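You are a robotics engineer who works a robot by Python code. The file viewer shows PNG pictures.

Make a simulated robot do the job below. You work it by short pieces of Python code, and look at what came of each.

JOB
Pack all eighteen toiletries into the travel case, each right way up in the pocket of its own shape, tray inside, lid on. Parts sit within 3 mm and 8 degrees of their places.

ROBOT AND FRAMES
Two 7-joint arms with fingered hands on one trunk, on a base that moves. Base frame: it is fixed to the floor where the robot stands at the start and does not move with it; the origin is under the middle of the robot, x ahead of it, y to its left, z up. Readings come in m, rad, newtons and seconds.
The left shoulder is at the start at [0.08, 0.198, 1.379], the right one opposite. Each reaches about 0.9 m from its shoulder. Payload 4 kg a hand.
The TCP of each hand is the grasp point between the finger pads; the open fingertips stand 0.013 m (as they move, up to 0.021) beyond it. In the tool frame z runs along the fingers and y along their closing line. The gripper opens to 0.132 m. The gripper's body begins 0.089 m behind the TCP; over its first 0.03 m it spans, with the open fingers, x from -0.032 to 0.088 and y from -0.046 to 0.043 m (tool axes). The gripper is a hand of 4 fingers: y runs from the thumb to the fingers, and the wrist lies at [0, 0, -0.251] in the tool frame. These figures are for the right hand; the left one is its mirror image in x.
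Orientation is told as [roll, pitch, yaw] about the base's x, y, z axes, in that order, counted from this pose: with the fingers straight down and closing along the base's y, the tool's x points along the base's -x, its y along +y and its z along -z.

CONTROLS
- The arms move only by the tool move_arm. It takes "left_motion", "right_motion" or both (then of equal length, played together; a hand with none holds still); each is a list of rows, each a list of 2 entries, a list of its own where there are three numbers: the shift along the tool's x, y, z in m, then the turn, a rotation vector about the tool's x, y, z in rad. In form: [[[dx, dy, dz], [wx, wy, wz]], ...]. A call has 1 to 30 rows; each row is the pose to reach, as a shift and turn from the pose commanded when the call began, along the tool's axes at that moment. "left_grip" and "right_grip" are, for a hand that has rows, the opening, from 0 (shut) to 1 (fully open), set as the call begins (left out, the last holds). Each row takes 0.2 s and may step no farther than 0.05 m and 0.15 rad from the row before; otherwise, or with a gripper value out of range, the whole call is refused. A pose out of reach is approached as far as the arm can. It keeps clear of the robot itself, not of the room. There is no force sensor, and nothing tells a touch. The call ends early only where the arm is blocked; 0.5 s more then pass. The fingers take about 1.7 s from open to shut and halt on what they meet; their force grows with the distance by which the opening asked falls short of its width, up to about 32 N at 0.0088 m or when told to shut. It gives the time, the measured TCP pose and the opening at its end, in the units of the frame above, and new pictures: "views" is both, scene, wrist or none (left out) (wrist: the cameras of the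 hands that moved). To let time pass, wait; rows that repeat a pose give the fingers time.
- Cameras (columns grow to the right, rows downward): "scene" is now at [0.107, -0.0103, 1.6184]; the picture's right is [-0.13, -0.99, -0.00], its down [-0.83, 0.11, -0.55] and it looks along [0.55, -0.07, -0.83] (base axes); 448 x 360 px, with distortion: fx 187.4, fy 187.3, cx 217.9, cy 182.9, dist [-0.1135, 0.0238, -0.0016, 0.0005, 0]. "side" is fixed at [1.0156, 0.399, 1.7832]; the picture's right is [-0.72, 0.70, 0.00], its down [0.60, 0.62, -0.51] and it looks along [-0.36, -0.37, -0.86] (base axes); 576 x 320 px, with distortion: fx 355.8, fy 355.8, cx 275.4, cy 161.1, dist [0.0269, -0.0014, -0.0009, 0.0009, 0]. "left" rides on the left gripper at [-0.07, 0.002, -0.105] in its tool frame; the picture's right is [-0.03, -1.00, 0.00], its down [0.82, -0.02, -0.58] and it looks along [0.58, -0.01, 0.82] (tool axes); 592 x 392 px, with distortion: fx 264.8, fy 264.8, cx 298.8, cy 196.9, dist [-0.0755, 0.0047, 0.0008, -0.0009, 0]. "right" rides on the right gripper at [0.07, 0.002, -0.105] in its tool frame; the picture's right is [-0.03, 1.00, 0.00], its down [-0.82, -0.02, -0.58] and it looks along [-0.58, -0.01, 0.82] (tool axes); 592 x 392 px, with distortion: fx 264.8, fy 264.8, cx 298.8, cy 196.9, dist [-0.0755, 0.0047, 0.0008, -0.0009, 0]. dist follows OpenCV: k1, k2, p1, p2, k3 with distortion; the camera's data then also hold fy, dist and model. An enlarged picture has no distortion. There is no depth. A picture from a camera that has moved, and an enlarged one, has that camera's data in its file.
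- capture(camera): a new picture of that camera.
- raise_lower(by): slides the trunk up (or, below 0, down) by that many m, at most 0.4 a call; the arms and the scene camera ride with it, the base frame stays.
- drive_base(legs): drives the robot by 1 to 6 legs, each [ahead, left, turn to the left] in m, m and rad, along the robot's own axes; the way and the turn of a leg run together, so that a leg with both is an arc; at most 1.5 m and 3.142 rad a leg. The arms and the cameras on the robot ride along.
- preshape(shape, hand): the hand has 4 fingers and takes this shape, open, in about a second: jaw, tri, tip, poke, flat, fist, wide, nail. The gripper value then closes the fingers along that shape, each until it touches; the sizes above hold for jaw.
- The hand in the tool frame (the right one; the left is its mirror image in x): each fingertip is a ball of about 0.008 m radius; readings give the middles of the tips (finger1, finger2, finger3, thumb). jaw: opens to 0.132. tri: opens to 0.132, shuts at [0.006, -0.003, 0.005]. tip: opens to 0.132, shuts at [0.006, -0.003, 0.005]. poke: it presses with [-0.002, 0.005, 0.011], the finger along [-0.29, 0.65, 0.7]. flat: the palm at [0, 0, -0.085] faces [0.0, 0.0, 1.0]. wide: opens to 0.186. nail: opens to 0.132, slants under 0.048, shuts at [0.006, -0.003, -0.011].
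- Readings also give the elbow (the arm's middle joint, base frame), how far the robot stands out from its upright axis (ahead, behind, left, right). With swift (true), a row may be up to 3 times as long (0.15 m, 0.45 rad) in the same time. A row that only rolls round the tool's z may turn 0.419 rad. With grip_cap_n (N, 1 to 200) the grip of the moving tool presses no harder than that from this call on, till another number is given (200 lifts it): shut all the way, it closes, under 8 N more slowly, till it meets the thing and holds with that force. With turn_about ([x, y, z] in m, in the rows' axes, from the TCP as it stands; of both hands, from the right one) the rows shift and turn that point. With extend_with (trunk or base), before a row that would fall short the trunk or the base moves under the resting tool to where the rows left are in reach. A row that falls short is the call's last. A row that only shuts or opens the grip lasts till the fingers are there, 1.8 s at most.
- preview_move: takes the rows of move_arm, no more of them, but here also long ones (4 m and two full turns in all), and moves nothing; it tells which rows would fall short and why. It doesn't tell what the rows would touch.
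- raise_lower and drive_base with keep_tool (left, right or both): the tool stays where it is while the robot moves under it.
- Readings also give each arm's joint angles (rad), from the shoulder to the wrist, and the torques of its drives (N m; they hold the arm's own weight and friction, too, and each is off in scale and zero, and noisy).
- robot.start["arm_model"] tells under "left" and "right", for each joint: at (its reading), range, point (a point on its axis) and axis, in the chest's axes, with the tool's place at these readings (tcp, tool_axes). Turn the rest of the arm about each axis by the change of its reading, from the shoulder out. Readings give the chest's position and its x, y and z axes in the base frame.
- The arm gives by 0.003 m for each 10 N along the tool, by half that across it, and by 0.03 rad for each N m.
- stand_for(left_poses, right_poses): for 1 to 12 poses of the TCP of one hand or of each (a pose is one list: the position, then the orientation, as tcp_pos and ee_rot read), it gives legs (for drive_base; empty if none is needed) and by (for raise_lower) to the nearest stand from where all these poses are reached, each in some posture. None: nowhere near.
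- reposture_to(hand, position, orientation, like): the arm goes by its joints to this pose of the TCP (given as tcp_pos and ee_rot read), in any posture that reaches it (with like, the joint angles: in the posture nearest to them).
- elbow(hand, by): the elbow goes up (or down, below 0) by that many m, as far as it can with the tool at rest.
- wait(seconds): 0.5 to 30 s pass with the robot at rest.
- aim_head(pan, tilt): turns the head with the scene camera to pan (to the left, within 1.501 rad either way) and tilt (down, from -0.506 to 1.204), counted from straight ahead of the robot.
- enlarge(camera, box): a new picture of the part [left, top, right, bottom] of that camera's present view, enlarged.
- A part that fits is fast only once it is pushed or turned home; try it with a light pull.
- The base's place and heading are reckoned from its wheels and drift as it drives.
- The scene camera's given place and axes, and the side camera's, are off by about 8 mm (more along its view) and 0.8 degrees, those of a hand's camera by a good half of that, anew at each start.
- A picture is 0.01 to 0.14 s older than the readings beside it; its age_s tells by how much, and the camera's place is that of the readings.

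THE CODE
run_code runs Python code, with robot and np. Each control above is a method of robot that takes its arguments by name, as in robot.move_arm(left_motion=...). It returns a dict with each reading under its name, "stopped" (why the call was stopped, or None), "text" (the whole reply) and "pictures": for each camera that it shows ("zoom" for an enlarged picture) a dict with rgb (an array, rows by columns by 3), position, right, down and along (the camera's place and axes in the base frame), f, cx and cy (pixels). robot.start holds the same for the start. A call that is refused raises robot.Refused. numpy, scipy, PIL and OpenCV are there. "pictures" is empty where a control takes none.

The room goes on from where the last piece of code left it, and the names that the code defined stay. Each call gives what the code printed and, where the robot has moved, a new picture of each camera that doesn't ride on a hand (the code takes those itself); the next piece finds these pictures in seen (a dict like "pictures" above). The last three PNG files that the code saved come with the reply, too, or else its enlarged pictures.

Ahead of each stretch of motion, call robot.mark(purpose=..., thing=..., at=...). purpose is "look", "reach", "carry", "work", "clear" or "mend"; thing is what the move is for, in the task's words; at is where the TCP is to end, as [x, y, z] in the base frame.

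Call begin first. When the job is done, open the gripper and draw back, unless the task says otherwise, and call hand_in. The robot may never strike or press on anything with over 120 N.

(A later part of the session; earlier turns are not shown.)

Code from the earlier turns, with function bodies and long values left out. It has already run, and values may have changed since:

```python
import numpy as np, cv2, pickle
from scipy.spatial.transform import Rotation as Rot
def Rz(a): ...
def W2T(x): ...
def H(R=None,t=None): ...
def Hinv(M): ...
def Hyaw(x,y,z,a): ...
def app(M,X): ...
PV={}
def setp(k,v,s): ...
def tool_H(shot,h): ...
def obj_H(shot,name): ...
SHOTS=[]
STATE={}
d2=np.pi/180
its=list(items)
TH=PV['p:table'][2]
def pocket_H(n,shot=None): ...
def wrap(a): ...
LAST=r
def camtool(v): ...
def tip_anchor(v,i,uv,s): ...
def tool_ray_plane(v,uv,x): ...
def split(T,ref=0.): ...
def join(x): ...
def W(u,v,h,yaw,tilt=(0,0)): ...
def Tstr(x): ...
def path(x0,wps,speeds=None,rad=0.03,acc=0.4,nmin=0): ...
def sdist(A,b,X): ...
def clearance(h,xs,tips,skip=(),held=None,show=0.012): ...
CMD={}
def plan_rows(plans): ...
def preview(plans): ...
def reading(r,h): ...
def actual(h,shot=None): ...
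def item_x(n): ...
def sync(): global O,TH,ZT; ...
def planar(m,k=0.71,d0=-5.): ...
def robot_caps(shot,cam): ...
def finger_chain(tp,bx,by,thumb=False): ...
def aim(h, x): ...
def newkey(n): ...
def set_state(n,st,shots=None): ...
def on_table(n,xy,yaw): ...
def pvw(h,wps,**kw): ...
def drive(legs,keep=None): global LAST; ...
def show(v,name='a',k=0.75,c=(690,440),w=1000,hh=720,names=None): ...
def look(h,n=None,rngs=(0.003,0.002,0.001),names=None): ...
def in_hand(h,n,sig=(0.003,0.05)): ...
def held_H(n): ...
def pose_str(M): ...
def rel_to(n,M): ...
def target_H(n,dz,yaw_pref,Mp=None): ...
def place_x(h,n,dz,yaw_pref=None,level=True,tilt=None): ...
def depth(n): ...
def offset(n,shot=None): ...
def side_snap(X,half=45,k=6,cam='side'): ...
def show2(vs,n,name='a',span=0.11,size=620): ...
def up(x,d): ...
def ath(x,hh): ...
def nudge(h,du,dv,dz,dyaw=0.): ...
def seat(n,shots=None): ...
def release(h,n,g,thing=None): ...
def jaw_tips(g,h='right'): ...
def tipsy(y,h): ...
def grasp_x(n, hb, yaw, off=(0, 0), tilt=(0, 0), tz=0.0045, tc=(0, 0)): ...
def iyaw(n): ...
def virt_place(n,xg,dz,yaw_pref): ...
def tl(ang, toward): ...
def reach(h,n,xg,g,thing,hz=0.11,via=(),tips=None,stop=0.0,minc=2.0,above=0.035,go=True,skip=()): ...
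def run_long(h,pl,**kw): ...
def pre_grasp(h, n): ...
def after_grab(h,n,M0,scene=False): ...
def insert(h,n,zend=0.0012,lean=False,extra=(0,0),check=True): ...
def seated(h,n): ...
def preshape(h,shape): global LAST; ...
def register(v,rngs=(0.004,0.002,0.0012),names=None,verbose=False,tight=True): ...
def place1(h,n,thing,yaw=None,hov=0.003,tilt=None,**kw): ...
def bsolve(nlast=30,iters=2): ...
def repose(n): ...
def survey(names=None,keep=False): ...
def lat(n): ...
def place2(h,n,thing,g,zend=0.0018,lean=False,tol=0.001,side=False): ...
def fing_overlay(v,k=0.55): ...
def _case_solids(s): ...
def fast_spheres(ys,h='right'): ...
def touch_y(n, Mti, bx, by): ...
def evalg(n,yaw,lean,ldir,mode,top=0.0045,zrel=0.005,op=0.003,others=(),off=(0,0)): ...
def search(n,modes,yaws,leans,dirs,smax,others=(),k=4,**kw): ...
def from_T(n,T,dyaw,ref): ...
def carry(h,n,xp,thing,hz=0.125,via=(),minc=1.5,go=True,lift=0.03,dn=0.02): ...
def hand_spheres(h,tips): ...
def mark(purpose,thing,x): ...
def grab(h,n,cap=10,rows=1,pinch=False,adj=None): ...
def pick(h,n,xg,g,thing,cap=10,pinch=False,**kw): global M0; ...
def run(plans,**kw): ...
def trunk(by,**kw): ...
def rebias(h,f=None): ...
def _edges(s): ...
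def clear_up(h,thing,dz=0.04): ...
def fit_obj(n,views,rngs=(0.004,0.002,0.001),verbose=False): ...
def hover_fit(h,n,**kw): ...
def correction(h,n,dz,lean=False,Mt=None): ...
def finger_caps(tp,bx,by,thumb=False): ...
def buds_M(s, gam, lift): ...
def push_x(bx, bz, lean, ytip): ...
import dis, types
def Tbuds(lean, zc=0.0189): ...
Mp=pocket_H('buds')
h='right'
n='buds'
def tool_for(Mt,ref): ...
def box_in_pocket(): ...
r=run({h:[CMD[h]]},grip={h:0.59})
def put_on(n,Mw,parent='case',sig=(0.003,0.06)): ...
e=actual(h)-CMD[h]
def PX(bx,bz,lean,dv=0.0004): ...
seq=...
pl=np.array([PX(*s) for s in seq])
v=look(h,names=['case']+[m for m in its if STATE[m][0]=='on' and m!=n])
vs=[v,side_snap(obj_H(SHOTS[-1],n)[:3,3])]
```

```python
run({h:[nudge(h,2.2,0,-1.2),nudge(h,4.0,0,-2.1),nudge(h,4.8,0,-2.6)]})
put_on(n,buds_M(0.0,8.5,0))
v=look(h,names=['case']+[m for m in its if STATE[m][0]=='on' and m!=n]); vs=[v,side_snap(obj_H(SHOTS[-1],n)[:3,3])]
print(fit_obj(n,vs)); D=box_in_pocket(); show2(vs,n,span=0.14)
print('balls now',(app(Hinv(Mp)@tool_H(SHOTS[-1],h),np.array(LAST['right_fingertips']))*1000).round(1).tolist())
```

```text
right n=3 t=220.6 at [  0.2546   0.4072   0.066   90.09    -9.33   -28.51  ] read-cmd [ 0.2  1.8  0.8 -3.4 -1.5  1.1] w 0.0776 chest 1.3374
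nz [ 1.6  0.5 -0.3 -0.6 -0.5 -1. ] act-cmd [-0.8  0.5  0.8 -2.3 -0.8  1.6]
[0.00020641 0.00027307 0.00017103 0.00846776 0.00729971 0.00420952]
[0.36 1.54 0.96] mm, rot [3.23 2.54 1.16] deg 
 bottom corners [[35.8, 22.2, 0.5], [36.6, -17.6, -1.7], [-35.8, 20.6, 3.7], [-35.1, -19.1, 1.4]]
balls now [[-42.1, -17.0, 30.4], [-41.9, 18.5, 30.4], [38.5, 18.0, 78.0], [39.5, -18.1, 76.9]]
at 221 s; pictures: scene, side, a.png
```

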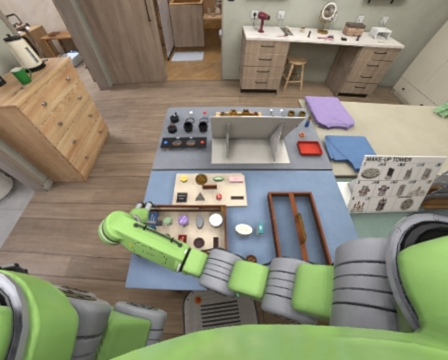

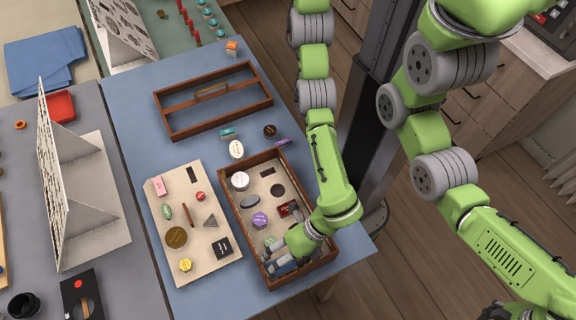

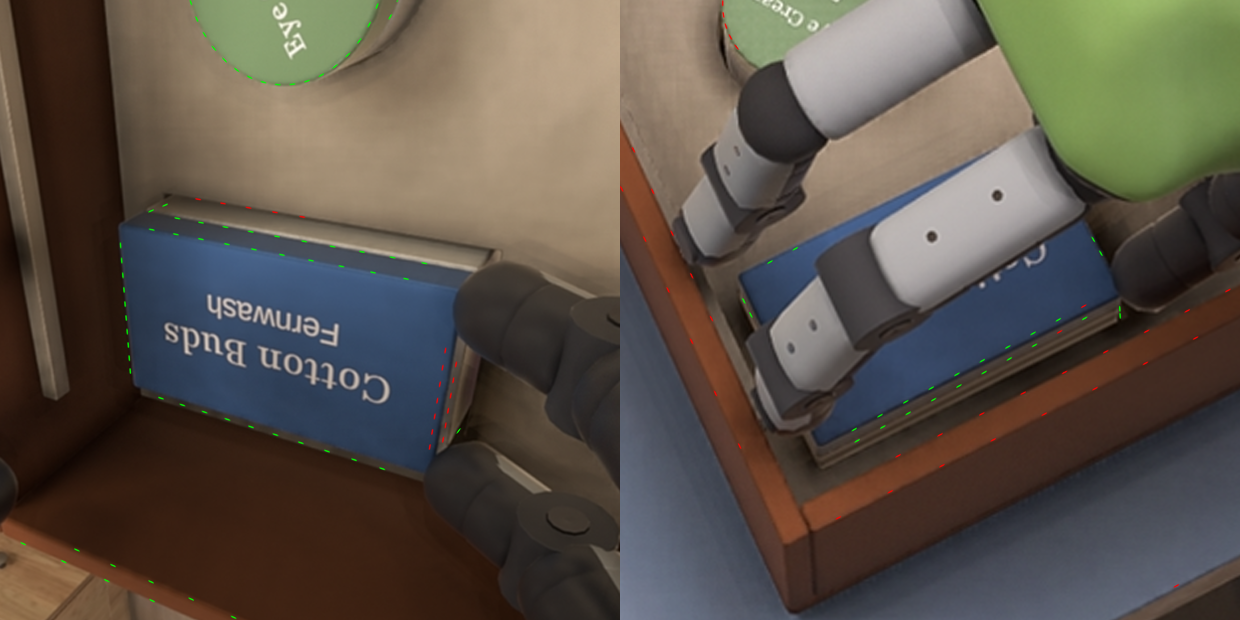

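```python
put_on(n,pocket_H('buds'))
print(fit_obj(n,vs,(0.002,0.001,0.001))); D=box_in_pocket(); show2(vs,n,span=0.14)
import time; t0=time.time()
print(evalg('neroli',270,21,65,'front',top=0.007,zrel=0.006,op=0.002,others=['buds']) if True else '')
print(time.time()-t0)
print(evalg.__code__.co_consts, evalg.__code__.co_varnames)
```

```text
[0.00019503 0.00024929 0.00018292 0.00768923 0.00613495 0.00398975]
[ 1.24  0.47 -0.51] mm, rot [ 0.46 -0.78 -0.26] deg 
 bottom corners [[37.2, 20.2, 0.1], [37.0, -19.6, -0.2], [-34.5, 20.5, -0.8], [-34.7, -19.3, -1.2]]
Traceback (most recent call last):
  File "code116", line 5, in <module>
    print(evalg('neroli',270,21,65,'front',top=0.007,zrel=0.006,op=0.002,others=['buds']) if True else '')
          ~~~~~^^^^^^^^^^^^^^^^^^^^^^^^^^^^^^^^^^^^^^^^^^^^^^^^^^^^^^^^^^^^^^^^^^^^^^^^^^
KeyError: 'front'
at 221 s; pictures: a.png
```

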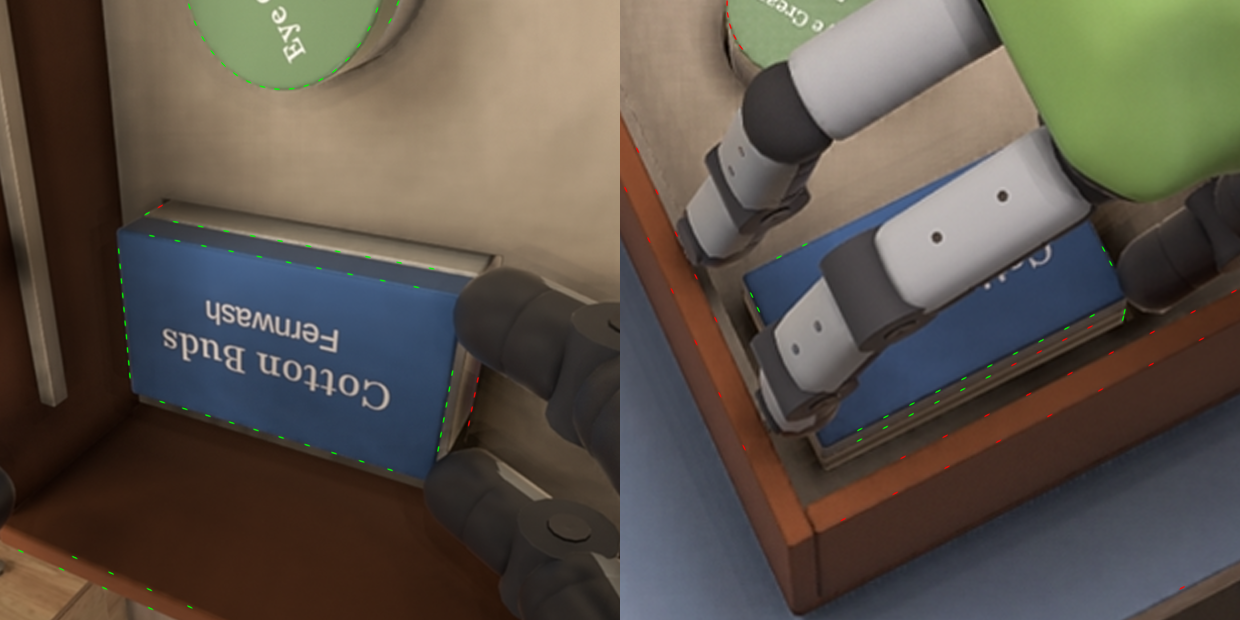

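```python
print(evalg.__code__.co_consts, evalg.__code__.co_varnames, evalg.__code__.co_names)
import io,contextlib
buf=io.StringIO()
with contextlib.redirect_stdout(buf): dis.dis(evalg)
L=[l.split(None,1)[-1] if l.strip() else '' for l in buf.getvalue().split('\n')]
import re
print(' '.join(re.findall(r'\((.*)\)',l)[0] if '(' in l else '' for l in buf.getvalue().split('\n'))[:5000])
```

```text
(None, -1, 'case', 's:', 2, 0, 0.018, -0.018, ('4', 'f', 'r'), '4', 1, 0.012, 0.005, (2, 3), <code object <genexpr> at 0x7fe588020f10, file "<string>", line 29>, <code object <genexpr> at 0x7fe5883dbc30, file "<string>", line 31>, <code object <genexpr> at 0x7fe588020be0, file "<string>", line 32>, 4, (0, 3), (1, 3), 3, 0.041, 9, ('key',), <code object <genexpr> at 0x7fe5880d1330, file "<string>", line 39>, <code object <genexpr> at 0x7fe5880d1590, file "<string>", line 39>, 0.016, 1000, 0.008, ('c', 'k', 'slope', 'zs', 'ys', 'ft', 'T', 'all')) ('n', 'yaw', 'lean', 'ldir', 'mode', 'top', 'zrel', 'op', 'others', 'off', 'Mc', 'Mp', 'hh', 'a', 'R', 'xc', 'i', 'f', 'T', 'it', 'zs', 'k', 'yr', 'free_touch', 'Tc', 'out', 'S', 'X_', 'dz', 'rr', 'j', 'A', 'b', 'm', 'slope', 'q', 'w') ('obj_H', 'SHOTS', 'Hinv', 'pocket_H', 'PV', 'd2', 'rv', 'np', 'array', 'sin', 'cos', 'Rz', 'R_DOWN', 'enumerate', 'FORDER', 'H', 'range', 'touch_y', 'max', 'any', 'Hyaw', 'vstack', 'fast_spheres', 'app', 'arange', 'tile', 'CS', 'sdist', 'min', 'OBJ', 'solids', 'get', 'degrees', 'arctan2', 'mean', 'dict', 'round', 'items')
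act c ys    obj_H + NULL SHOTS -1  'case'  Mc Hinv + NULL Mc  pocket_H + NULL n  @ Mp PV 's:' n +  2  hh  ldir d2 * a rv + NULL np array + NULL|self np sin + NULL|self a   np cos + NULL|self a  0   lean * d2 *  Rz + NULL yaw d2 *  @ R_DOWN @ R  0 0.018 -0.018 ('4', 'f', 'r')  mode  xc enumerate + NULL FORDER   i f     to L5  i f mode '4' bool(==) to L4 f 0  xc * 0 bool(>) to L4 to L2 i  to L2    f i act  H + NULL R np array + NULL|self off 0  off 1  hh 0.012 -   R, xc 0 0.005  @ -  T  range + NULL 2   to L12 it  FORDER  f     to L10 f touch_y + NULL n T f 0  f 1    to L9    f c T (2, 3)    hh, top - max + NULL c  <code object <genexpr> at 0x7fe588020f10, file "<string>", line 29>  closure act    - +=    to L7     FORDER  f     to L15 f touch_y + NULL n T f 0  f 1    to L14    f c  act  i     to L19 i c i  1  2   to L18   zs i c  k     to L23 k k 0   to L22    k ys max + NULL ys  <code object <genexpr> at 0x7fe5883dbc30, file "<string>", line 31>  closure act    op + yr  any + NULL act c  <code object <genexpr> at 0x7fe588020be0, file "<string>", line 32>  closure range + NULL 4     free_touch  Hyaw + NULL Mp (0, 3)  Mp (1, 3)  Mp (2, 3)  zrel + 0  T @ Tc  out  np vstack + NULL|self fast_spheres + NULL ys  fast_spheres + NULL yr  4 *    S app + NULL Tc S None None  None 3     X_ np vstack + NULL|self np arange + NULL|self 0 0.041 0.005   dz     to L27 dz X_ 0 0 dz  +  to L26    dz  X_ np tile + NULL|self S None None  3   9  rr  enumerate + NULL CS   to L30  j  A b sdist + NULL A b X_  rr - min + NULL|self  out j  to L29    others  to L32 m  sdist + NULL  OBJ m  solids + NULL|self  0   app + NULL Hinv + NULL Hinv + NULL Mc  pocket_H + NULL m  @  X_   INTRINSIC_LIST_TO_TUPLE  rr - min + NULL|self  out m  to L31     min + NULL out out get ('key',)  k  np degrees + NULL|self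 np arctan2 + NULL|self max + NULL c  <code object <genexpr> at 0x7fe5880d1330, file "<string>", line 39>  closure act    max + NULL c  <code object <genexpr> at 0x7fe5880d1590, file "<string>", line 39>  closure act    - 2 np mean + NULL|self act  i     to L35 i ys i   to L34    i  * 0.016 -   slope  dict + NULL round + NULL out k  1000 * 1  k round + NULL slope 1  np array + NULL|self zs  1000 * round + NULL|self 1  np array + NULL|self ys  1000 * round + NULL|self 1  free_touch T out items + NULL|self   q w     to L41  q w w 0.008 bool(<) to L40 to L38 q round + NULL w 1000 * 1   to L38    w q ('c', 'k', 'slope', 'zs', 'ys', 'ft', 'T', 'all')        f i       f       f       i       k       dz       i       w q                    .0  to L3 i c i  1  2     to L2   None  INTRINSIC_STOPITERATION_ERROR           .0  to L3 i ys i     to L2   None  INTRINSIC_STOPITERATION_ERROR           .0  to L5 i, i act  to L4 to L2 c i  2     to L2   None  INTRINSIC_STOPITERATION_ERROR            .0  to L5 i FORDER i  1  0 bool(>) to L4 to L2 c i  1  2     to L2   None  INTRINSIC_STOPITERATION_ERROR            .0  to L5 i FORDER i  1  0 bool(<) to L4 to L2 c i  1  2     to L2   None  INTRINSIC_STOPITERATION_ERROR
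at 221 s; pictures: none, as the robot has not moved
```

```python
t0=time.time()
for top,zrel in[(0.0045,0.005),(0.007,0.006),(0.005,0.007)]:
    print('top',top,'zrel',zrel)
    search('neroli',['f'],[270],[14,17,20,23,26],[40,50,60,70,80,90],14,others=['buds'],k=4,top=top,zrel=zrel,op=0.002)
print(time.time()-t0)
```

```text
top 0.0045 zrel 0.005
neroli (4.1, 'f', 270, 20, 60, -13.9, [30.0, 38.8], [26.0, 8.0, 8.0, 26.0], {0: 4.1, 4: 6.6})
neroli (3.9, 'f', 270, 26, 70, -12.2, [31.1, 38.8], [26.0, 8.0, 8.0, 26.0], {0: 3.9, 4: 6.4})
neroli (3.8, 'f', 270, 23, 70, -11.0, [32.0, 38.8], [25.5, 8.0, 8.0, 25.5], {0: 3.8, 4: 6.7})
neroli (3.2, 'f', 270, 20, 70, -9.7, [32.9, 38.8], [25.5, 8.0, 8.0, 25.5], {0: 3.2, 4: 6.5})
top 0.007 zrel 0.006
neroli (3.4, 'f', 270, 26, 70, -12.2, [28.6, 36.3], [26.0, 8.0, 8.0, 26.0], {0: 3.4, 4: 5.9})
neroli (3.3, 'f', 270, 20, 60, -13.9, [27.5, 36.3], [26.0, 8.0, 8.0, 26.0], {0: 3.3, 4: 6.5})
neroli (3.3, 'f', 270, 23, 70, -11.0, [29.5, 36.3], [25.5, 8.0, 8.0, 25.5], {0: 3.3, 4: 6.1})
neroli (2.3, 'f', 270, 20, 70, -9.7, [30.4, 36.3], [25.5, 8.0, 8.0, 25.5], {0: 2.3, 4: 5.9})
top 0.005 zrel 0.007
neroli (5.1, 'f', 270, 20, 60, -13.9, [29.5, 38.3], [26.0, 8.0, 8.0, 26.0], {0: 5.1, 4: 6.9})
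neroli (4.5, 'f', 270, 23, 70, -11.0, [31.5, 38.3], [25.5, 8.0, 8.0, 25.5], {0: 4.5, 4: 6.9})
neroli (4.5, 'f', 270, 26, 70, -12.2, [30.6, 38.3], [26.0, 8.0, 8.0, 26.0], {0: 4.5, 4: 6.6})
neroli (4.2, 'f', 270, 20, 70, -9.7, [32.4, 38.3], [25.5, 8.0, 8.0, 25.5], {0: 4.2, 4: 6.8})
0.5180079936981201
at 221 s; pictures: none, as the robot has not moved
```

```python
seat('buds') if False else None
mark('clear','cotton buds',nudge(h,-4,0,50))
x1=nudge(h,-4,0,50); x1[4:]=tl(20,180) if True else x1[4:]
print(Tstr(x1), Tstr(CMD[h]))
pl=path(CMD[h],[nudge(h,-2,0,12),x1],[0.02,0.03],rad=0.01)
print(clearance(h,pl,np.array(LAST['right_fingertips']),show=0.012))
n='neroli'
en=evalg(n,270,22,66,'f',top=0.006,zrel=0.0065,op=0.002,others=['buds']); print(en)
dy=iyaw(n); print('item yaw',dy)
```

```text
[  0.2506   0.4072   0.116   90.09    -6.25   -19.    ] [  0.2546   0.4072   0.066   90.09    -9.33   -28.51  ]
{'hand:buds': (4.1, 0), 'hand:case1': (11.3, 0), 'hand:case3': (8.8, 0)}
{'c': np.float64(4.3), 'k': 0, 'slope': np.float64(-12.4), 'zs': array([29.4, 37.3]), 'ys': array([26.,  8.,  8., 26.]), 'ft': False, 'T': array([[-0.02705647,  0.98795368, -0.15236623,  0.00124885],
       [ 0.93923017, -0.02705647, -0.34222015, -0.01519504],
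       [-0.34222015, -0.15236623, -0.92718385,  0.04418372],
       [ 0.        ,  0.        ,  0.        ,  1.        ]]), 'all': {0: np.float64(4.3), 4: np.float64(6.4)}}
item yaw -37.76023845188483
at 221 s; pictures: none, as the robot has not moved
```

```python
run({h:pl})
v=look(h); vs=[v,side_snap(pocket_H('buds')[:3,3])]; fit_obj('buds',vs,(0.002,0.001,0.001)); print(offset('buds')); show2(vs,'buds',span=0.14)
en=evalg(n,270,22,70,'f',top=0.006,zrel=0.0065,op=0.002,others=['buds']); print({k:en[k] for k in['c','slope','zs','all']})
Tn=en['T']; xg=from_T(n,Tn,iyaw(n)-90,142); print(Tstr(xg))
gn=(0.032-0.008)/0.066
rebias(h,0.35)
pl=reach(h,n,xg,gn,'neroli',hz=0.125,via=[W(0.35,0.1,0.128,100),W(0.31,-0.23,0.128,122,xg[4:]*0.6)],go=False)
for x in pl[::3]: print(Tstr(x))
xp=split(pocket_H(n)@H(None,[0,0,0.015])@Tn,TH+270*d2); print(Tstr(xp))
pl2=path(xg,[ath(xg,0.12),W(0.31,-0.23,0.135,172,xg[4:]*0.6),W(0.35,0.1,0.135,225,xp[4:]*0.6),ath(xp,0.135),xp],0.045,rad=0.08)
def long_preview(pl_,m=30): 
    idx=np.unique(np.linspace(0,len(pl_)-1,m).round().astype(int)); return preview({h:pl_[idx]})
print(len(pl2),long_preview(np.vstack([pl,pl2])))
```

```text
right n=4 t=221.8 at [  0.2506   0.4072   0.116   90.09    -6.25   -19.    ] read-cmd [ 0.1  0.4  0.8 -0.1  4.1 -2.3] w 0.0776 chest 1.3374
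nz [ 0.5 -0.1  0.  -0.4 -0.6 -0.9] act-cmd [ 0.1 -0.1  0.8  0.9  4.8 -2.2]
off u 1.13 v 0.52 z -0.65 mm yaw 0.14 lean u -0.66 v -0.54 deg
{'c': np.float64(3.7), 'slope': np.float64(-10.6), 'zs': array([30.8, 37.3]), 'all': {0: np.float64(3.7), 4: np.float64(6.6)}}
[  0.0549  -0.3837   0.0451 142.24    21.34     5.33  ]
rebias [-0.2  0.1  0.6  1.2  0.3  0.2] rms 0.32
rows 27 {'hand:neroli': (5.9, 24)}
right hand would fall short: row 19, 20, 21, 22, 23, 24, 25 (row 19: joint 3, 6 at its end (1 is at the shoulder); short by 0.034 m and 0.052 rad; another posture of the arm reaches the last pose; with extend_with the robot looks for a place from which the rows are in reach)
right fingertips at the last pose, as now bent (base frame): [[0.365, -0.49, 0.848], [0.346, -0.462, 0.861], [0.424, -0.412, 0.873], [0.444, -0.439, 0.86]]
[  0.2519   0.4025   0.123   90.25    -6.09   -18.69  ]
[  0.2871   0.2941   0.1261  93.74    -3.91   -11.99  ]
[ 0.3286  0.1661  0.1274 97.87   -1.33   -4.08  ]
[  0.3419   0.0335   0.128  104.43     2.58     0.64  ]
[  0.3257  -0.1001   0.128  113.34     7.77     1.94  ]
[  0.2945  -0.2292   0.1278 122.6     12.94     3.23  ]
[  0.1847  -0.3055   0.1265 131.94    17.       4.24  ]
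[  0.0697  -0.3748   0.1245 141.06    20.85     5.21  ]
[  0.0549  -0.3837   0.065  142.24    21.34     5.33  ]
[  0.1712   0.392    0.0684 270.09   -17.31    13.58  ]
26 right hand would fall short: row 11, 12, 13, 14, 17, 18, 19, 20, 21, 22, 23, 24, 25, 26, 27, 28, 29, 30 (row 11: joint 3, 6 at its end (1 is at the shoulder); short by 0.034 m and 0.052 rad; another posture of the arm reaches the last pose; with extend_with the robot looks for a place from which the rows are in reach)
right fingertips at the last pose, as now bent (base frame): [[0.796, 0.247, 0.871], [0.787, 0.215, 0.884], [0.699, 0.246, 0.896], [0.708, 0.278, 0.883]]
at 222 s; pictures: scene, side, a.png
```

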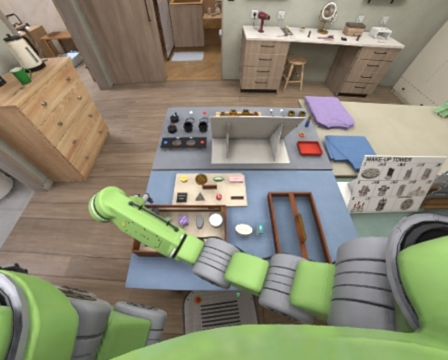

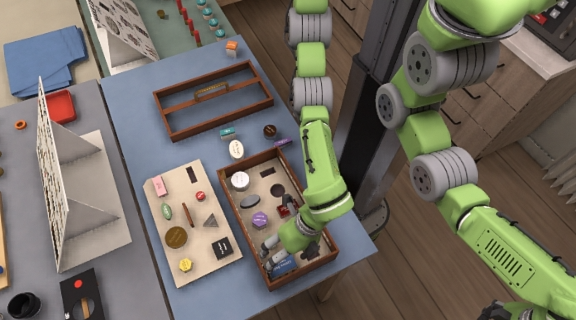

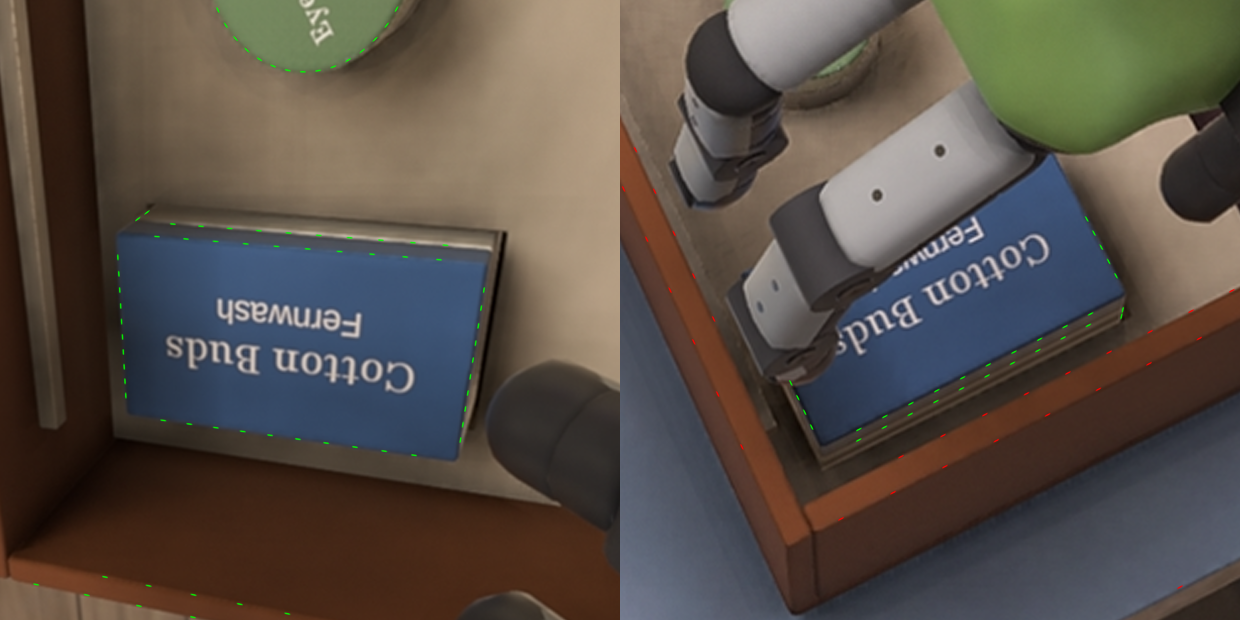

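```python
am=robot.start['arm_model']['right']; print([ (j['range']) for j in am['joints']] if 'joints' in am else am)
print([k for k in LAST if 'right' in k]); print(LAST.get('right_joints'))
def pv_from_here(wps,hand=None):
    hand=hand or h
    pl_=path(CMD[hand],wps,0.045,rad=0.01); idx=np.unique(np.linspace(0,len(pl_)-1,min(len(pl_),30)).round().astype(int))
    return preview({hand:pl_[idx]}).split('\n')[0][:260]
for lean,ld in[(22,70),(17,60),(14,45),(11,0)]:
    T=evalg(n,270,lean,ld,'f',top=0.006,zrel=0.0065,op=0.002,others=['buds'])
    xp=split(pocket_H(n)@H(None,[0,0,0.005])@T['T'],TH+270*d2)
    print(lean,ld,T['c'],T['slope'],pv_from_here([W(0.22,0.3,0.135,200),ath(xp,0.125),xp]))
```

```text
{'at': [-0.03857, -1.07582, 1.6434, 1.48981, 1.85895, 2.84733, 0.32673], 'range': [[-1.8675, 1.8675], [-1.15192, 2.16421], [-0.45379, 1.65806], [0.03491, 2.56563], [-2.86234, 2.86234], [-2.86234, 2.86234], [-3.00197, 3.00197]], 'point': [[0.0788, -0.1973, 0.1003], [0.0788, -0.1973, 0.0002], [-0.0688, -0.203, -0.0797], [0.0519, -0.1984, -0.2018], [0.155, -0.1944, -0.1879], [0.3382, -0.1873, -0.0907], [0.3382, -0.1873, -0.1607]], 'axis': [[0.0008, -0.0002, -1.0], [0.0385, -0.9993, 0.0002], [0.0385, -0.9993, 0.0002], [0.0385, -0.9993, 0.0002], [0.8829, 0.0341, 0.4683], [0.8207, 0.2778, -0.4993], [0.0011, -0.0001, -1.0]], 'slides': [False, False, False, False, False, False, False], 'tcp': [0.3384, -0.1874, -0.3421], 'tool_axes': [[-1.0, 0.0001, -0.0011], [0.0001, 1.0, -0.0001], [0.0011, -0.0001, -1.0]]}
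['right_tcp_pos', 'right_ee_rot', 'right_width', 'right_shape', 'right_fingertips', 'right_joint angles', 'right_joint torques', 'right_elbow', "right joints allow a turn about the tool's z of"]
None
22 70 3.7 -10.6 every row is in reach
17 60 2.5 -11.9 every row is in reach
14 45 1.9 -13.9 every row is in reach
11 0 1.2 -15.4 every row is in reach
at 222 s; pictures: scene, side
```

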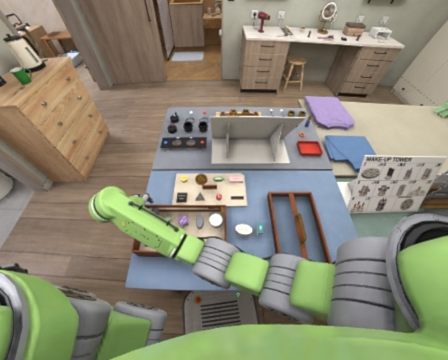

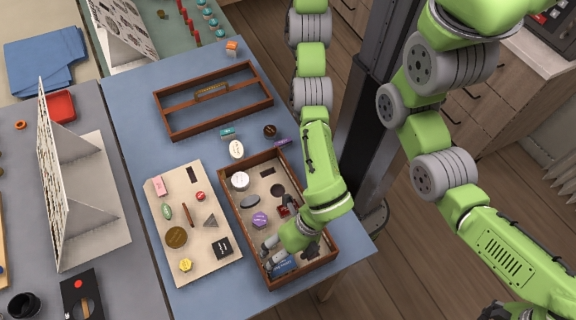

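```python
xg=from_T(n,Tn,iyaw(n)-180,52); print(Tstr(xg))
pl=reach(h,n,xg,gn,'neroli',hz=0.125,via=[W(0.35,0.1,0.128,80),W(0.31,-0.25,0.128,65,xg[4:]*0.5)],go=False)
def item_path(T,wps,speeds,rad,ref0,**kw):
    # wps: item frame (u,v,h,yaw); returns tool rows
    xs=[W(*w) for w in wps]; P_=path(xs[0],xs[1:],speeds,rad,**kw); out=[]; 
    for x in P_: out.append(split(Hyaw(x[0],x[1],x[2],x[3])@T,x[3]+ref0*d2))
    return np.array(out)
pi_=W2T(item_x(n)[0]); pp=W2T(pocket_H(n)[:3,3]); y0=iyaw(n)-180; yp=np.degrees(wrap(np.arctan2(pocket_H(n)[1,0],pocket_H(n)[0,0])-TH)); print(pi_,pp,y0,yp)
for via in([(0.33,-0.27,0.095,-160),(0.42,0.05,0.095,-85)],[(0.30,-0.25,0.095,-165),(0.37,0.08,0.095,-85)],[(0.36,-0.3,0.095,-170),(0.46,0.05,0.095,-95)]):
    wps=[(pi_[0],pi_[1],0,y0),(pi_[0],pi_[1],0.085,y0)]+via+[(pp[0],pp[1],0.095,yp),(pp[0],pp[1],0.035,yp),(pp[0],pp[1],0.0235,yp)]
    pl2=item_path(Tn,wps,[0.028,0.042,0.042,0.042,0.018,0.006],[0.02,0.12,0.12,0.02,0.003],270)
    print(len(pl2),long_preview(np.vstack([pl,pl2])).split('\n')[0][:300])
```

```text
[  0.0759  -0.3795   0.0451  52.24     5.33   -21.34  ]
rows 27 {'hand:neroli': (6.0, 24)}
every row is in reach
[ 0.06746742 -0.3921233   0.        ] [0.17012065 0.40712934 0.00831906] -217.76023845188485 0.0925649897145537
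37 every row is in reach
37 every row is in reach
37 every row is in reach
at 222 s; pictures: scene, side
```

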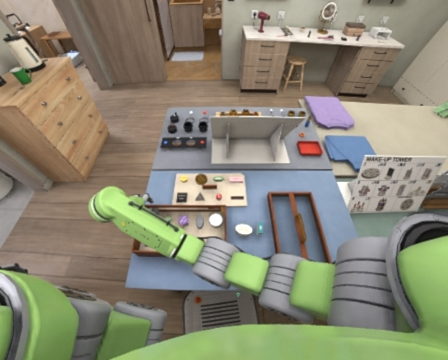

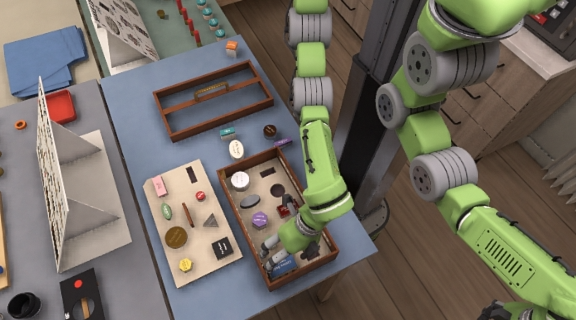

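```python
vs,ok=pick(h,n,xg,gn,'neroli',cap=13,pinch=True,hz=0.125,via=[W(0.35,0.1,0.128,80),W(0.31,-0.25,0.128,65,xg[4:]*0.5)])
print(ok); show2(vs,n)
```

```text
rebias [-0.  0.  0.  0.  0.  0.] rms 0.31
rows 27 {'hand:neroli': (6.0, 24)}
right n=27 t=228.3 at [  0.0759  -0.3795   0.0451  52.24     5.33   -21.34  ] read-cmd [-1.5  0.8  0.3  2.2 -5.2  4.2] w 0.0486 chest 1.3372
[[18.6, 31.4, 5.3], [-18.2, 31.7, 4.8], [-18.1, -32.3, 5.4], [18.8, -32.6, 4.7]]
nz [-0.8 -1.7  0.7 -1.6 -0.9 -2. ] act-cmd [ 0.3 -0.2  0.2  4.6 -3.4  4.3] item in tool [30.   4.8 36.9]
item edges fit 63 of 64
grasp error [ 0.2 -0.1  0.2  4.4 -3.7  4.3]
right n=13 t=231.7 at [  0.0759  -0.3795   0.0451  52.24     5.33   -21.34  ] read-cmd [-1.2  1.  -0.1  2.3 -3.3  3.1] w 0.0203 chest 1.3372
[[17.9, 24.3, 5.2], [-17.3, 5.2, 4.7], [-18.0, -4.8, 4.6], [18.1, -22.8, 5.1]]
nz [-0.7 -1.   0.6  0.3 -0.1 -1.2] act-cmd [ 0.1  0.6 -0.3  3.4 -3.5  2.9]
moved by [-0.17 -0.29  0.18] mm, rot [ 0.33 -0.68 -0.4 ] deg [0.2 0.1 0.1 3.5 4.6 5.9] n [64, 34]
pad press [ 1.9 -8.3 -9.   2.9] ball heights [30.6 45.4 47.  36.3]
True
at 232 s; pictures: scene, side, a.png
```

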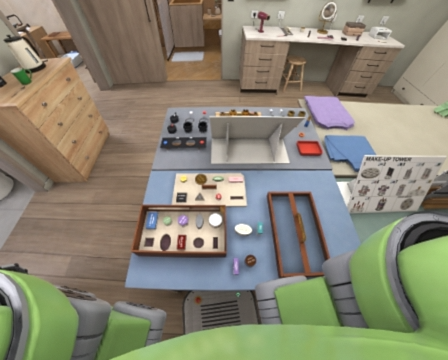

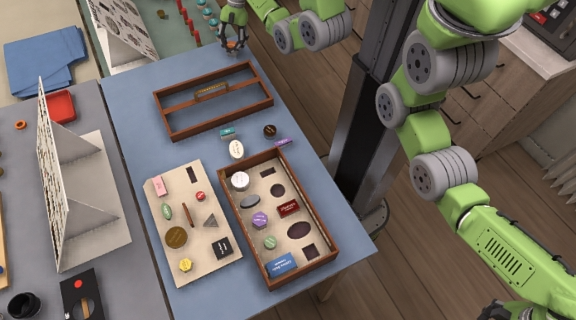

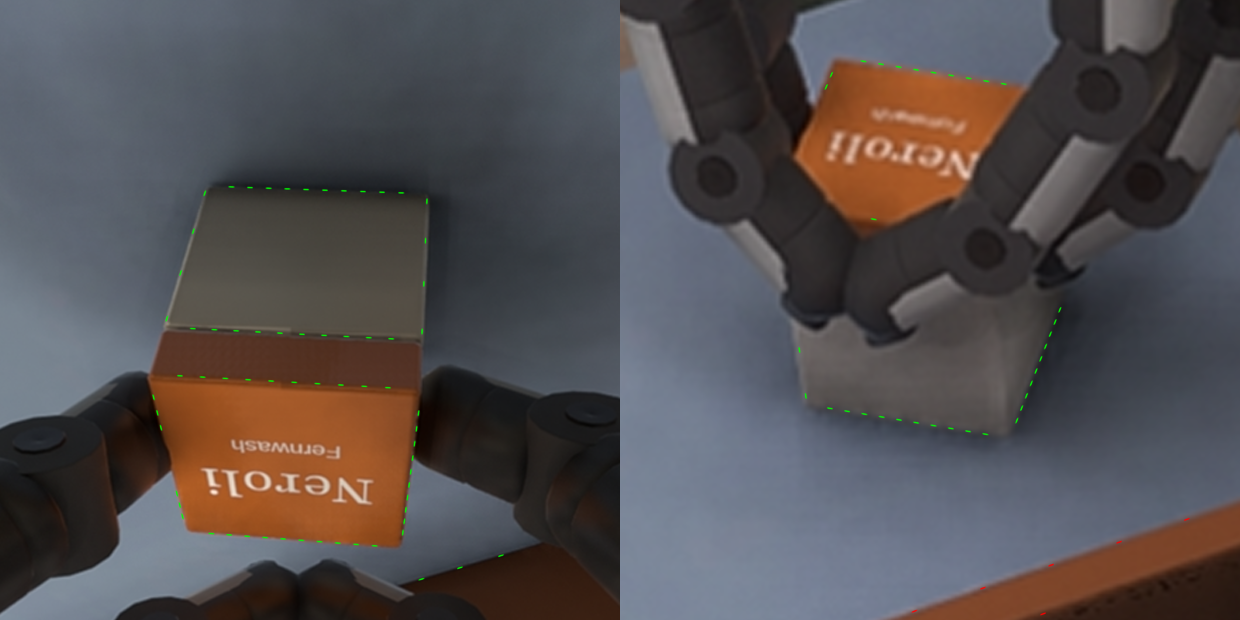

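```python
rebias(h)
Th=Hinv(held_H(n)); Mi0=join(CMD[h])@held_H(n); print(pose_str(Mi0))
pi_=W2T(Mi0[:3,3]); y0=np.degrees(np.arctan2(Mi0[1,0],Mi0[0,0])-TH); y0=(y0+217+180)%360-180-217; print(pi_,y0)
wps=[(pi_[0],pi_[1],pi_[2],y0),(pi_[0],pi_[1],0.02,y0),(pi_[0]+0.005,pi_[1],0.088,y0+12),(0.31,-0.26,0.10,-150),(0.38,0.07,0.10,-80),(pp[0],pp[1],0.098,yp-3),(pp[0],pp[1],0.062,yp)]
pl2=item_path(Th,wps,[0.02,0.035,0.045,0.045,0.045,0.025],[0.008,0.02,0.12,0.12,0.015],270)
print(len(pl2),clearance(h,pl2,np.array(LAST[h+'_fingertips']),held=n,show=0.02))
R_=[join(x) for x in np.vstack([CMD[h],pl2])]
print(max(np.linalg.norm(Rot.from_matrix(a[:3,:3].T@b[:3,:3]).as_rotvec()) for a,b in zip(R_,R_[1:])),max(np.linalg.norm(a[:3,3]-b[:3,3]) for a,b in zip(R_,R_[1:])))
for x in pl2[::3]: print(Tstr(x))
print(long_preview(pl2).split('\n')[0])
```

```text
rebias [ 0.1  0.2 -0.1 -0.  -0.   0. ] rms 0.35
[ 404.49 -464.57  820.51] mm, rot [  0.28  -0.79 -56.54] deg
[ 0.06725622 -0.39239608  0.00030899] -38.3192988491669
37 {'held:table': (9.2, 0), 'held:case3': (18.0, 35), 'held:lid5': (19.3, 16)}
0.1348506519261728 0.045015031548288995
[  0.0765  -0.3793   0.0534  52.18     5.43   -20.55  ]
[  0.0943  -0.3708   0.133   56.9      7.11   -20.03  ]
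[  0.1437  -0.3503   0.1355  33.72    -1.35   -21.21  ]
[  0.191   -0.3313   0.1377  10.54    -9.59   -18.97  ]
[  0.2361  -0.3121   0.14   -12.64   -16.29   -13.66  ]
[  0.2895  -0.2712   0.1426 -35.81   -20.35    -6.15  ]
[  0.3474  -0.1559   0.1445 -35.54   -20.32    -6.25  ]
[  0.3728  -0.0405   0.1445 -12.36   -16.22   -13.74  ]
[  0.3729   0.0732   0.1444  10.82    -9.5    -19.02  ]
[  0.3289   0.1824   0.1439  34.      -1.25   -21.22  ]
[  0.261    0.288    0.1433  57.18     7.2    -20.    ]
[  0.1917   0.3914   0.1427  80.36    14.49   -15.55  ]
[  0.1692   0.4231   0.1065  90.59    17.03   -12.73  ]
every row is in reach
at 232 s; pictures: scene, side
```

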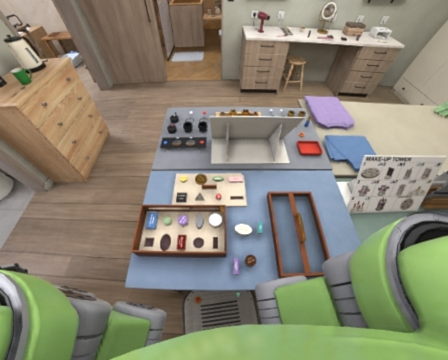

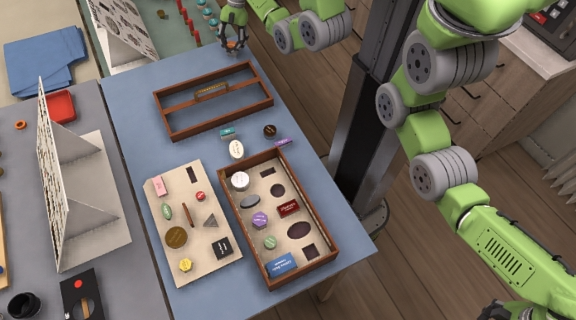

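```python
Th=Hyaw(0,0,0,np.pi)@Hinv(held_H(n)); y0=y0-180
wps=[(pi_[0],pi_[1],pi_[2],y0),(pi_[0],pi_[1],0.02,y0+2),(pi_[0]+0.005,pi_[1],0.088,y0+15),(0.31,-0.26,0.10,-150),(0.38,0.07,0.10,-80),(pp[0],pp[1],0.098,yp-4),(pp[0],pp[1],0.062,yp)]
pl2=item_path(Th,wps,[0.02,0.035,0.045,0.045,0.045,0.025],[0.008,0.02,0.12,0.12,0.015],270)
print(len(pl2),clearance(h,pl2,np.array(LAST[h+'_fingertips']),held=n,show=0.02))
def steps(pl_,hand=None):
    R_=[join(x) for x in np.vstack([CMD[hand or h],pl_])]
    return np.round([np.linalg.norm(Rot.from_matrix(a[:3,:3].T@b[:3,:3]).as_rotvec()) for a,b in zip(R_,R_[1:])],3),np.round([np.linalg.norm(a[:3,3]-b[:3,3]) for a,b in zip(R_,R_[1:])],3)
print(steps(pl2))
for x in pl2[::3]: print(Tstr(x))
print(long_preview(pl2).split('\n')[0])
```

```text
31 {'held:table': (9.4, 0), 'held:case3': (17.9, 29), 'held:lid5': (18.5, 10)}
(array([0.021, 0.068, 0.115, 0.133, 0.137, 0.137, 0.137, 0.137, 0.137, 0.137, 0.137, 0.137, 0.137, 0.137, 0.137, 0.137, 0.137, 0.137, 0.137, 0.137, 0.137, 0.137, 0.137, 0.137, 0.137, 0.137, 0.137,
       0.137, 0.123, 0.058, 0.017]), array([0.009, 0.025, 0.034, 0.028, 0.038, 0.038, 0.038, 0.037, 0.035, 0.034, 0.033, 0.033, 0.034, 0.036, 0.036, 0.036, 0.035, 0.034, 0.034, 0.034, 0.035, 0.037, 0.039, 0.039, 0.039, 0.039, 0.039,
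       0.039, 0.034, 0.024, 0.009]))
[  0.0763  -0.3791   0.0537  53.08     5.75   -20.46  ]
[  0.0944  -0.3671   0.1334  71.15    11.82   -17.67  ]
[  0.1927  -0.3082   0.1387  94.66    17.89   -11.49  ]
[  0.2744  -0.241    0.1429 118.17    20.98    -3.4   ]
[  0.3177  -0.1505   0.1445 141.68    20.6      5.25  ]
[  0.339   -0.046    0.1445 165.18    16.79    13.03  ]
[  0.3432   0.0569   0.1444 188.69    10.2     18.65  ]
[  0.3069   0.157    0.1439 212.2      1.92    21.17  ]
[  0.2469   0.2566   0.1433 235.71    -6.69    20.18  ]
[  0.1882   0.3586   0.1427 259.21   -14.18    15.84  ]
[  0.171    0.3911   0.1065 270.59   -17.03    12.73  ]
every row is in reach
at 232 s; pictures: scene, side
```

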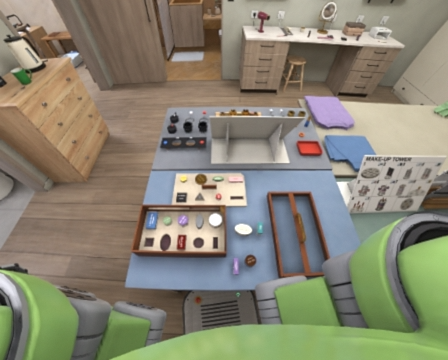

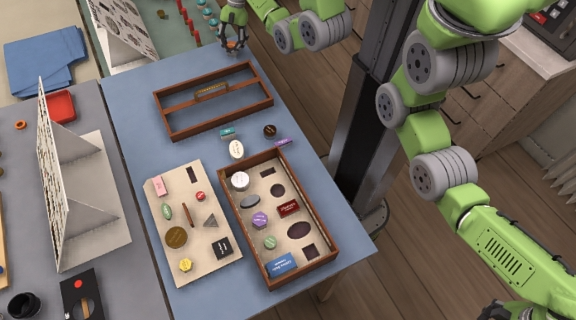

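```python
def resamp(pl_,m,hand=None):
    P_=np.vstack([CMD[hand or h],pl_]); t=np.linspace(0,len(pl_),m+1)[1:]
    return np.stack([np.interp(t,np.arange(len(P_)),P_[:,j]) for j in range(6)],1)
pl2=resamp(pl2,30); print([a.max() for a in steps(pl2)])
mark('carry','neroli',split(pocket_H(n)@H(None,[0,0,0.006])@Th,TH+270*d2))
run({h:pl2}); vs=hover_fit(h,n); print(pose_str(held_H(n))); show2(vs,n,span=0.16); print(LAST['right_joint angles'],LAST["right joints allow a turn about the tool's z of"])
```

```text
[np.float64(0.141), np.float64(0.041)]
right n=30 t=238.5 at [  0.171    0.3911   0.1065 270.59   -17.03    12.73  ] read-cmd [ 1.5  0.2 -2.5 -2.6  2.8 -0.8] w 0.0203 chest 1.3308
solve n=599 params=12 med 0.153 mm p90 0.555 step 0.00006
off u 0.35 v 1.32 z 52.16 mm yaw 0.02 lean u 0.95 v 0.27 deg | sd [0.24 0.22 0.23 3.63 6.11 7.33] n [63, 0] act-cmd [ 0.9  0.3 -1.5 -1.4  0.3 -1.2]
   in-hand change [ 0.46 -0.71 -0.05] mm, rot [ 0.29 -1.04  0.09] deg
[31.01  3.75 35.94] mm, rot [ 114.27 -113.78  -14.02] deg
[-1.019, 0.852, 0.466, 0.202, 2.187, 2.409, -2.925] [6.109, -0.175]
at 238 s; pictures: scene, side, a.png
```

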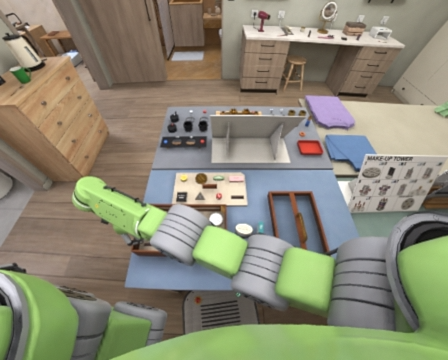

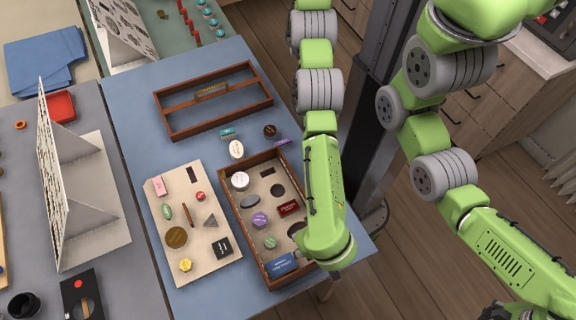

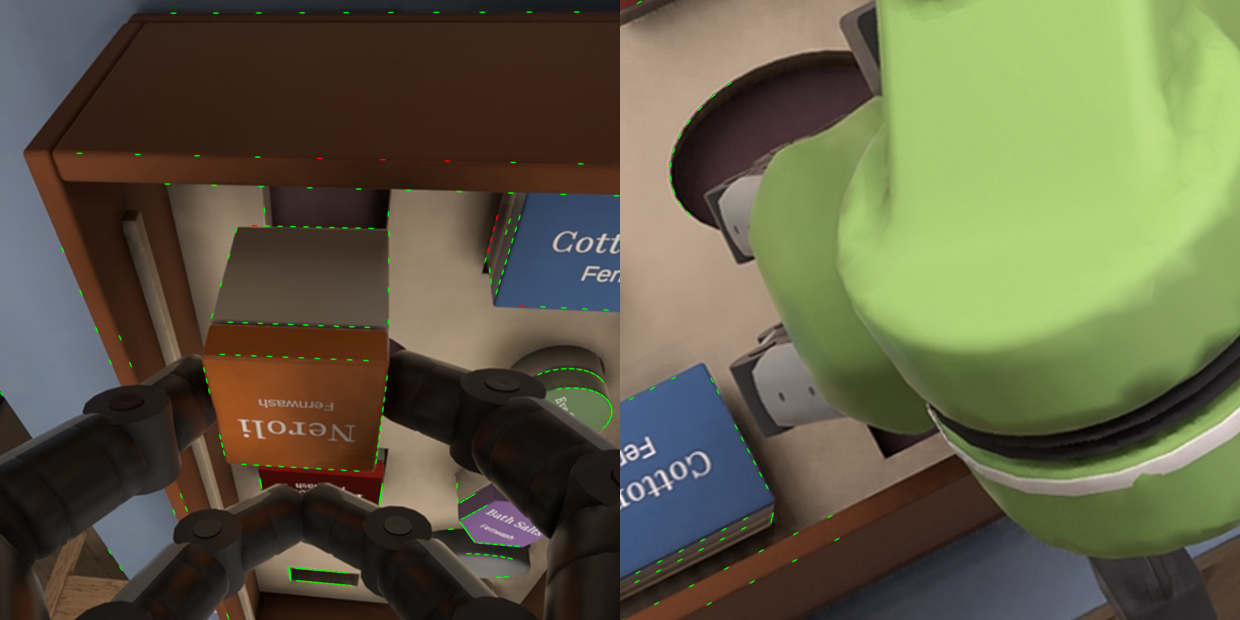

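```python
prev=None
for i,s in enumerate(SHOTS):
    r_=s['r']
    for hh in('left','right'):
        t_=np.array(r_[hh+'_fingertips'])*1000
        if i>0:
            t0_=np.array(SHOTS[i-1]['r'][hh+'_fingertips'])*1000
            if abs((t0_[0,1]-t0_[3,1])-(t0_[1,1]-t0_[2,1]))>6 and np.abs(t_-t0_).max()>2: print(i,hh,r_.get('time'),t0_[:,1].round(1),'->',t_[:,1].round(1),r_[hh+'_width'],'next',(np.array(SHOTS[min(i+1,len(SHOTS)-1)]['r'][hh+'_fingertips'])*1000)[:,1].round(1))
tp=np.array(LAST[h+'_fingertips'])
for dz in(0.014,0.008,0.006,0.004):
    xc=correction(h,n,dz); e=actual(h)-CMD[h]
    print(dz,Tstr(xc),clearance(h,[xc+e],tp,show=0.012),'| open 28:',clearance(h,[xc+e],tipsy(0.028,h),skip=('neroli',),show=0.01),'| open 32:',clearance(h,[xc+e],tipsy(0.032,h),skip=('neroli',),show=0.01))
print(pv_from_here([xc]))
```

```text
3 left None [ 18.9  19.6 -19.1 -26.2] -> [ 29.9  30.5 -30.  -29.9] 0.0447 next [ 29.9  30.5 -30.  -29.9]
23 left None [ 21.1  14.2 -13.9 -19.9] -> [ 18.    6.7  -4.5 -18.8] 0.0145 next [ 18.    6.7  -4.5 -18.8]
28 left None [ 18.    6.7  -4.5 -18.8] -> [ 27.4  28.1 -28.3 -28.3] 0.0408 next [ 30.3  30.4 -29.6 -29.6]
31 left None [ 22.3   8.8  -6.2 -22.5] -> [ 19.7   6.9  -4.  -20.4] 0.0178 next [ 19.7   6.9  -4.  -20.4]
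33 left None [ 19.7   6.9  -4.  -20.4] -> [ 29.8  30.3 -29.9 -31.8] 0.0461 next [ 26.9  27.5 -28.5 -27.2]
51 right None [ 34.1  14.4 -14.3 -34.1] -> [ 6.6  4.6 -6.7 -3.7] 0.0001 next [ 41.8  42.5 -41.9 -41.3]
57 right None [ 30.4   6.7  -2.8 -29.6] -> [ 36.9  43.1 -36.  -36.9] 0.0599 next [ 36.9  36.7 -36.  -36.9]
76 right None [ 38.9   5.2  -5.  -39.8] -> [ 47.9  43.8 -43.7 -50.3] 0.0777 next [ 37.8  37.1 -38.6 -39.3]
77 right None [ 47.9  43.8 -43.7 -50.3] -> [ 37.8  37.1 -38.6 -39.3] 0.0612 next [ 27.7  28.1 -29.2 -28.9]
0.014 [  0.171    0.3902   0.0684 270.42   -17.03    12.73  ] {'hand:case0': (9.6, 0)} | open 28: {'hand:case0': (7.3, 0), 'hand:case4': (8.5, 0)} | open 32: {'hand:case0': (4.9, 0), 'hand:case4': (4.7, 0)}
0.008 [  0.171    0.3902   0.0624 270.42   -17.03    12.73  ] {'hand:case0': (6.1, 0), 'hand:case4': (10.8, 0)} | open 28: {'hand:case0': (4.1, 0), 'hand:case4': (6.7, 0)} | open 32: {'hand:case0': (2.0, 0), 'hand:case4': (3.2, 0)}
0.006 [  0.171    0.3902   0.0604 270.42   -17.03    12.73  ] {'hand:case0': (5.0, 0), 'hand:case4': (10.1, 0)} | open 28: {'hand:case0': (3.0, 0), 'hand:case4': (6.2, 0)} | open 32: {'hand:case0': (1.1, 0), 'hand:case4': (2.8, 0)}
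0.004 [  0.171    0.3902   0.0584 270.42   -17.03    12.73  ] {'hand:case0': (4.1, 0), 'hand:case4': (9.6, 0)} | open 28: {'hand:case0': (1.7, 0), 'hand:case4': (5.4, 0)} | open 32: {'hand:buds': (10.0, 0), 'hand:case0': (0.1, 0), 'hand:case4': (2.4, 0)}
every row is in reach
at 238 s; pictures: scene, side
```

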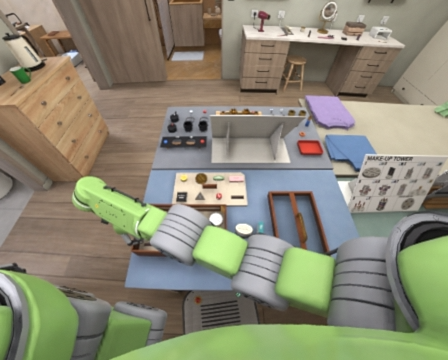

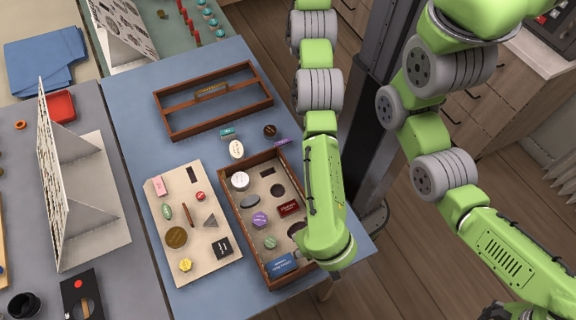

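```python
xc=correction(h,n,0.0145)
pl=path(CMD[h],[up(xc,0.03),up(xc,0.008),xc],[0.018,0.016,0.006],rad=0.004); print(len(pl))
run({h:pl}); vs=hover_fit(h,n,side=False); print(lat(n)); show(vs[0])
```

```text
4
right n=4 t=240.5 at [  0.171    0.3902   0.0689 270.42   -17.03    12.73  ] read-cmd [ 0.3 -1.  -0.1  2.2 -0.5 -0.5] w 0.0203 chest 1.3308
solve n=268 params=12 med 0.128 mm p90 0.480 step 0.00023
off u 0.42 v -0.90 z 16.18 mm yaw 0.37 lean u 0.59 v 0.25 deg | sd [ 0.45  0.58  0.35  6.81 10.8   8.2 ] n [46] act-cmd [ 0.2 -0.5  0.   0.7 -0.4 -0.4]
   in-hand change [-0.41  0.2   0.18] mm, rot [-0.08  0.38  0.41] deg
0.0011096543911434734
at 241 s; pictures: scene, side, a.png
```

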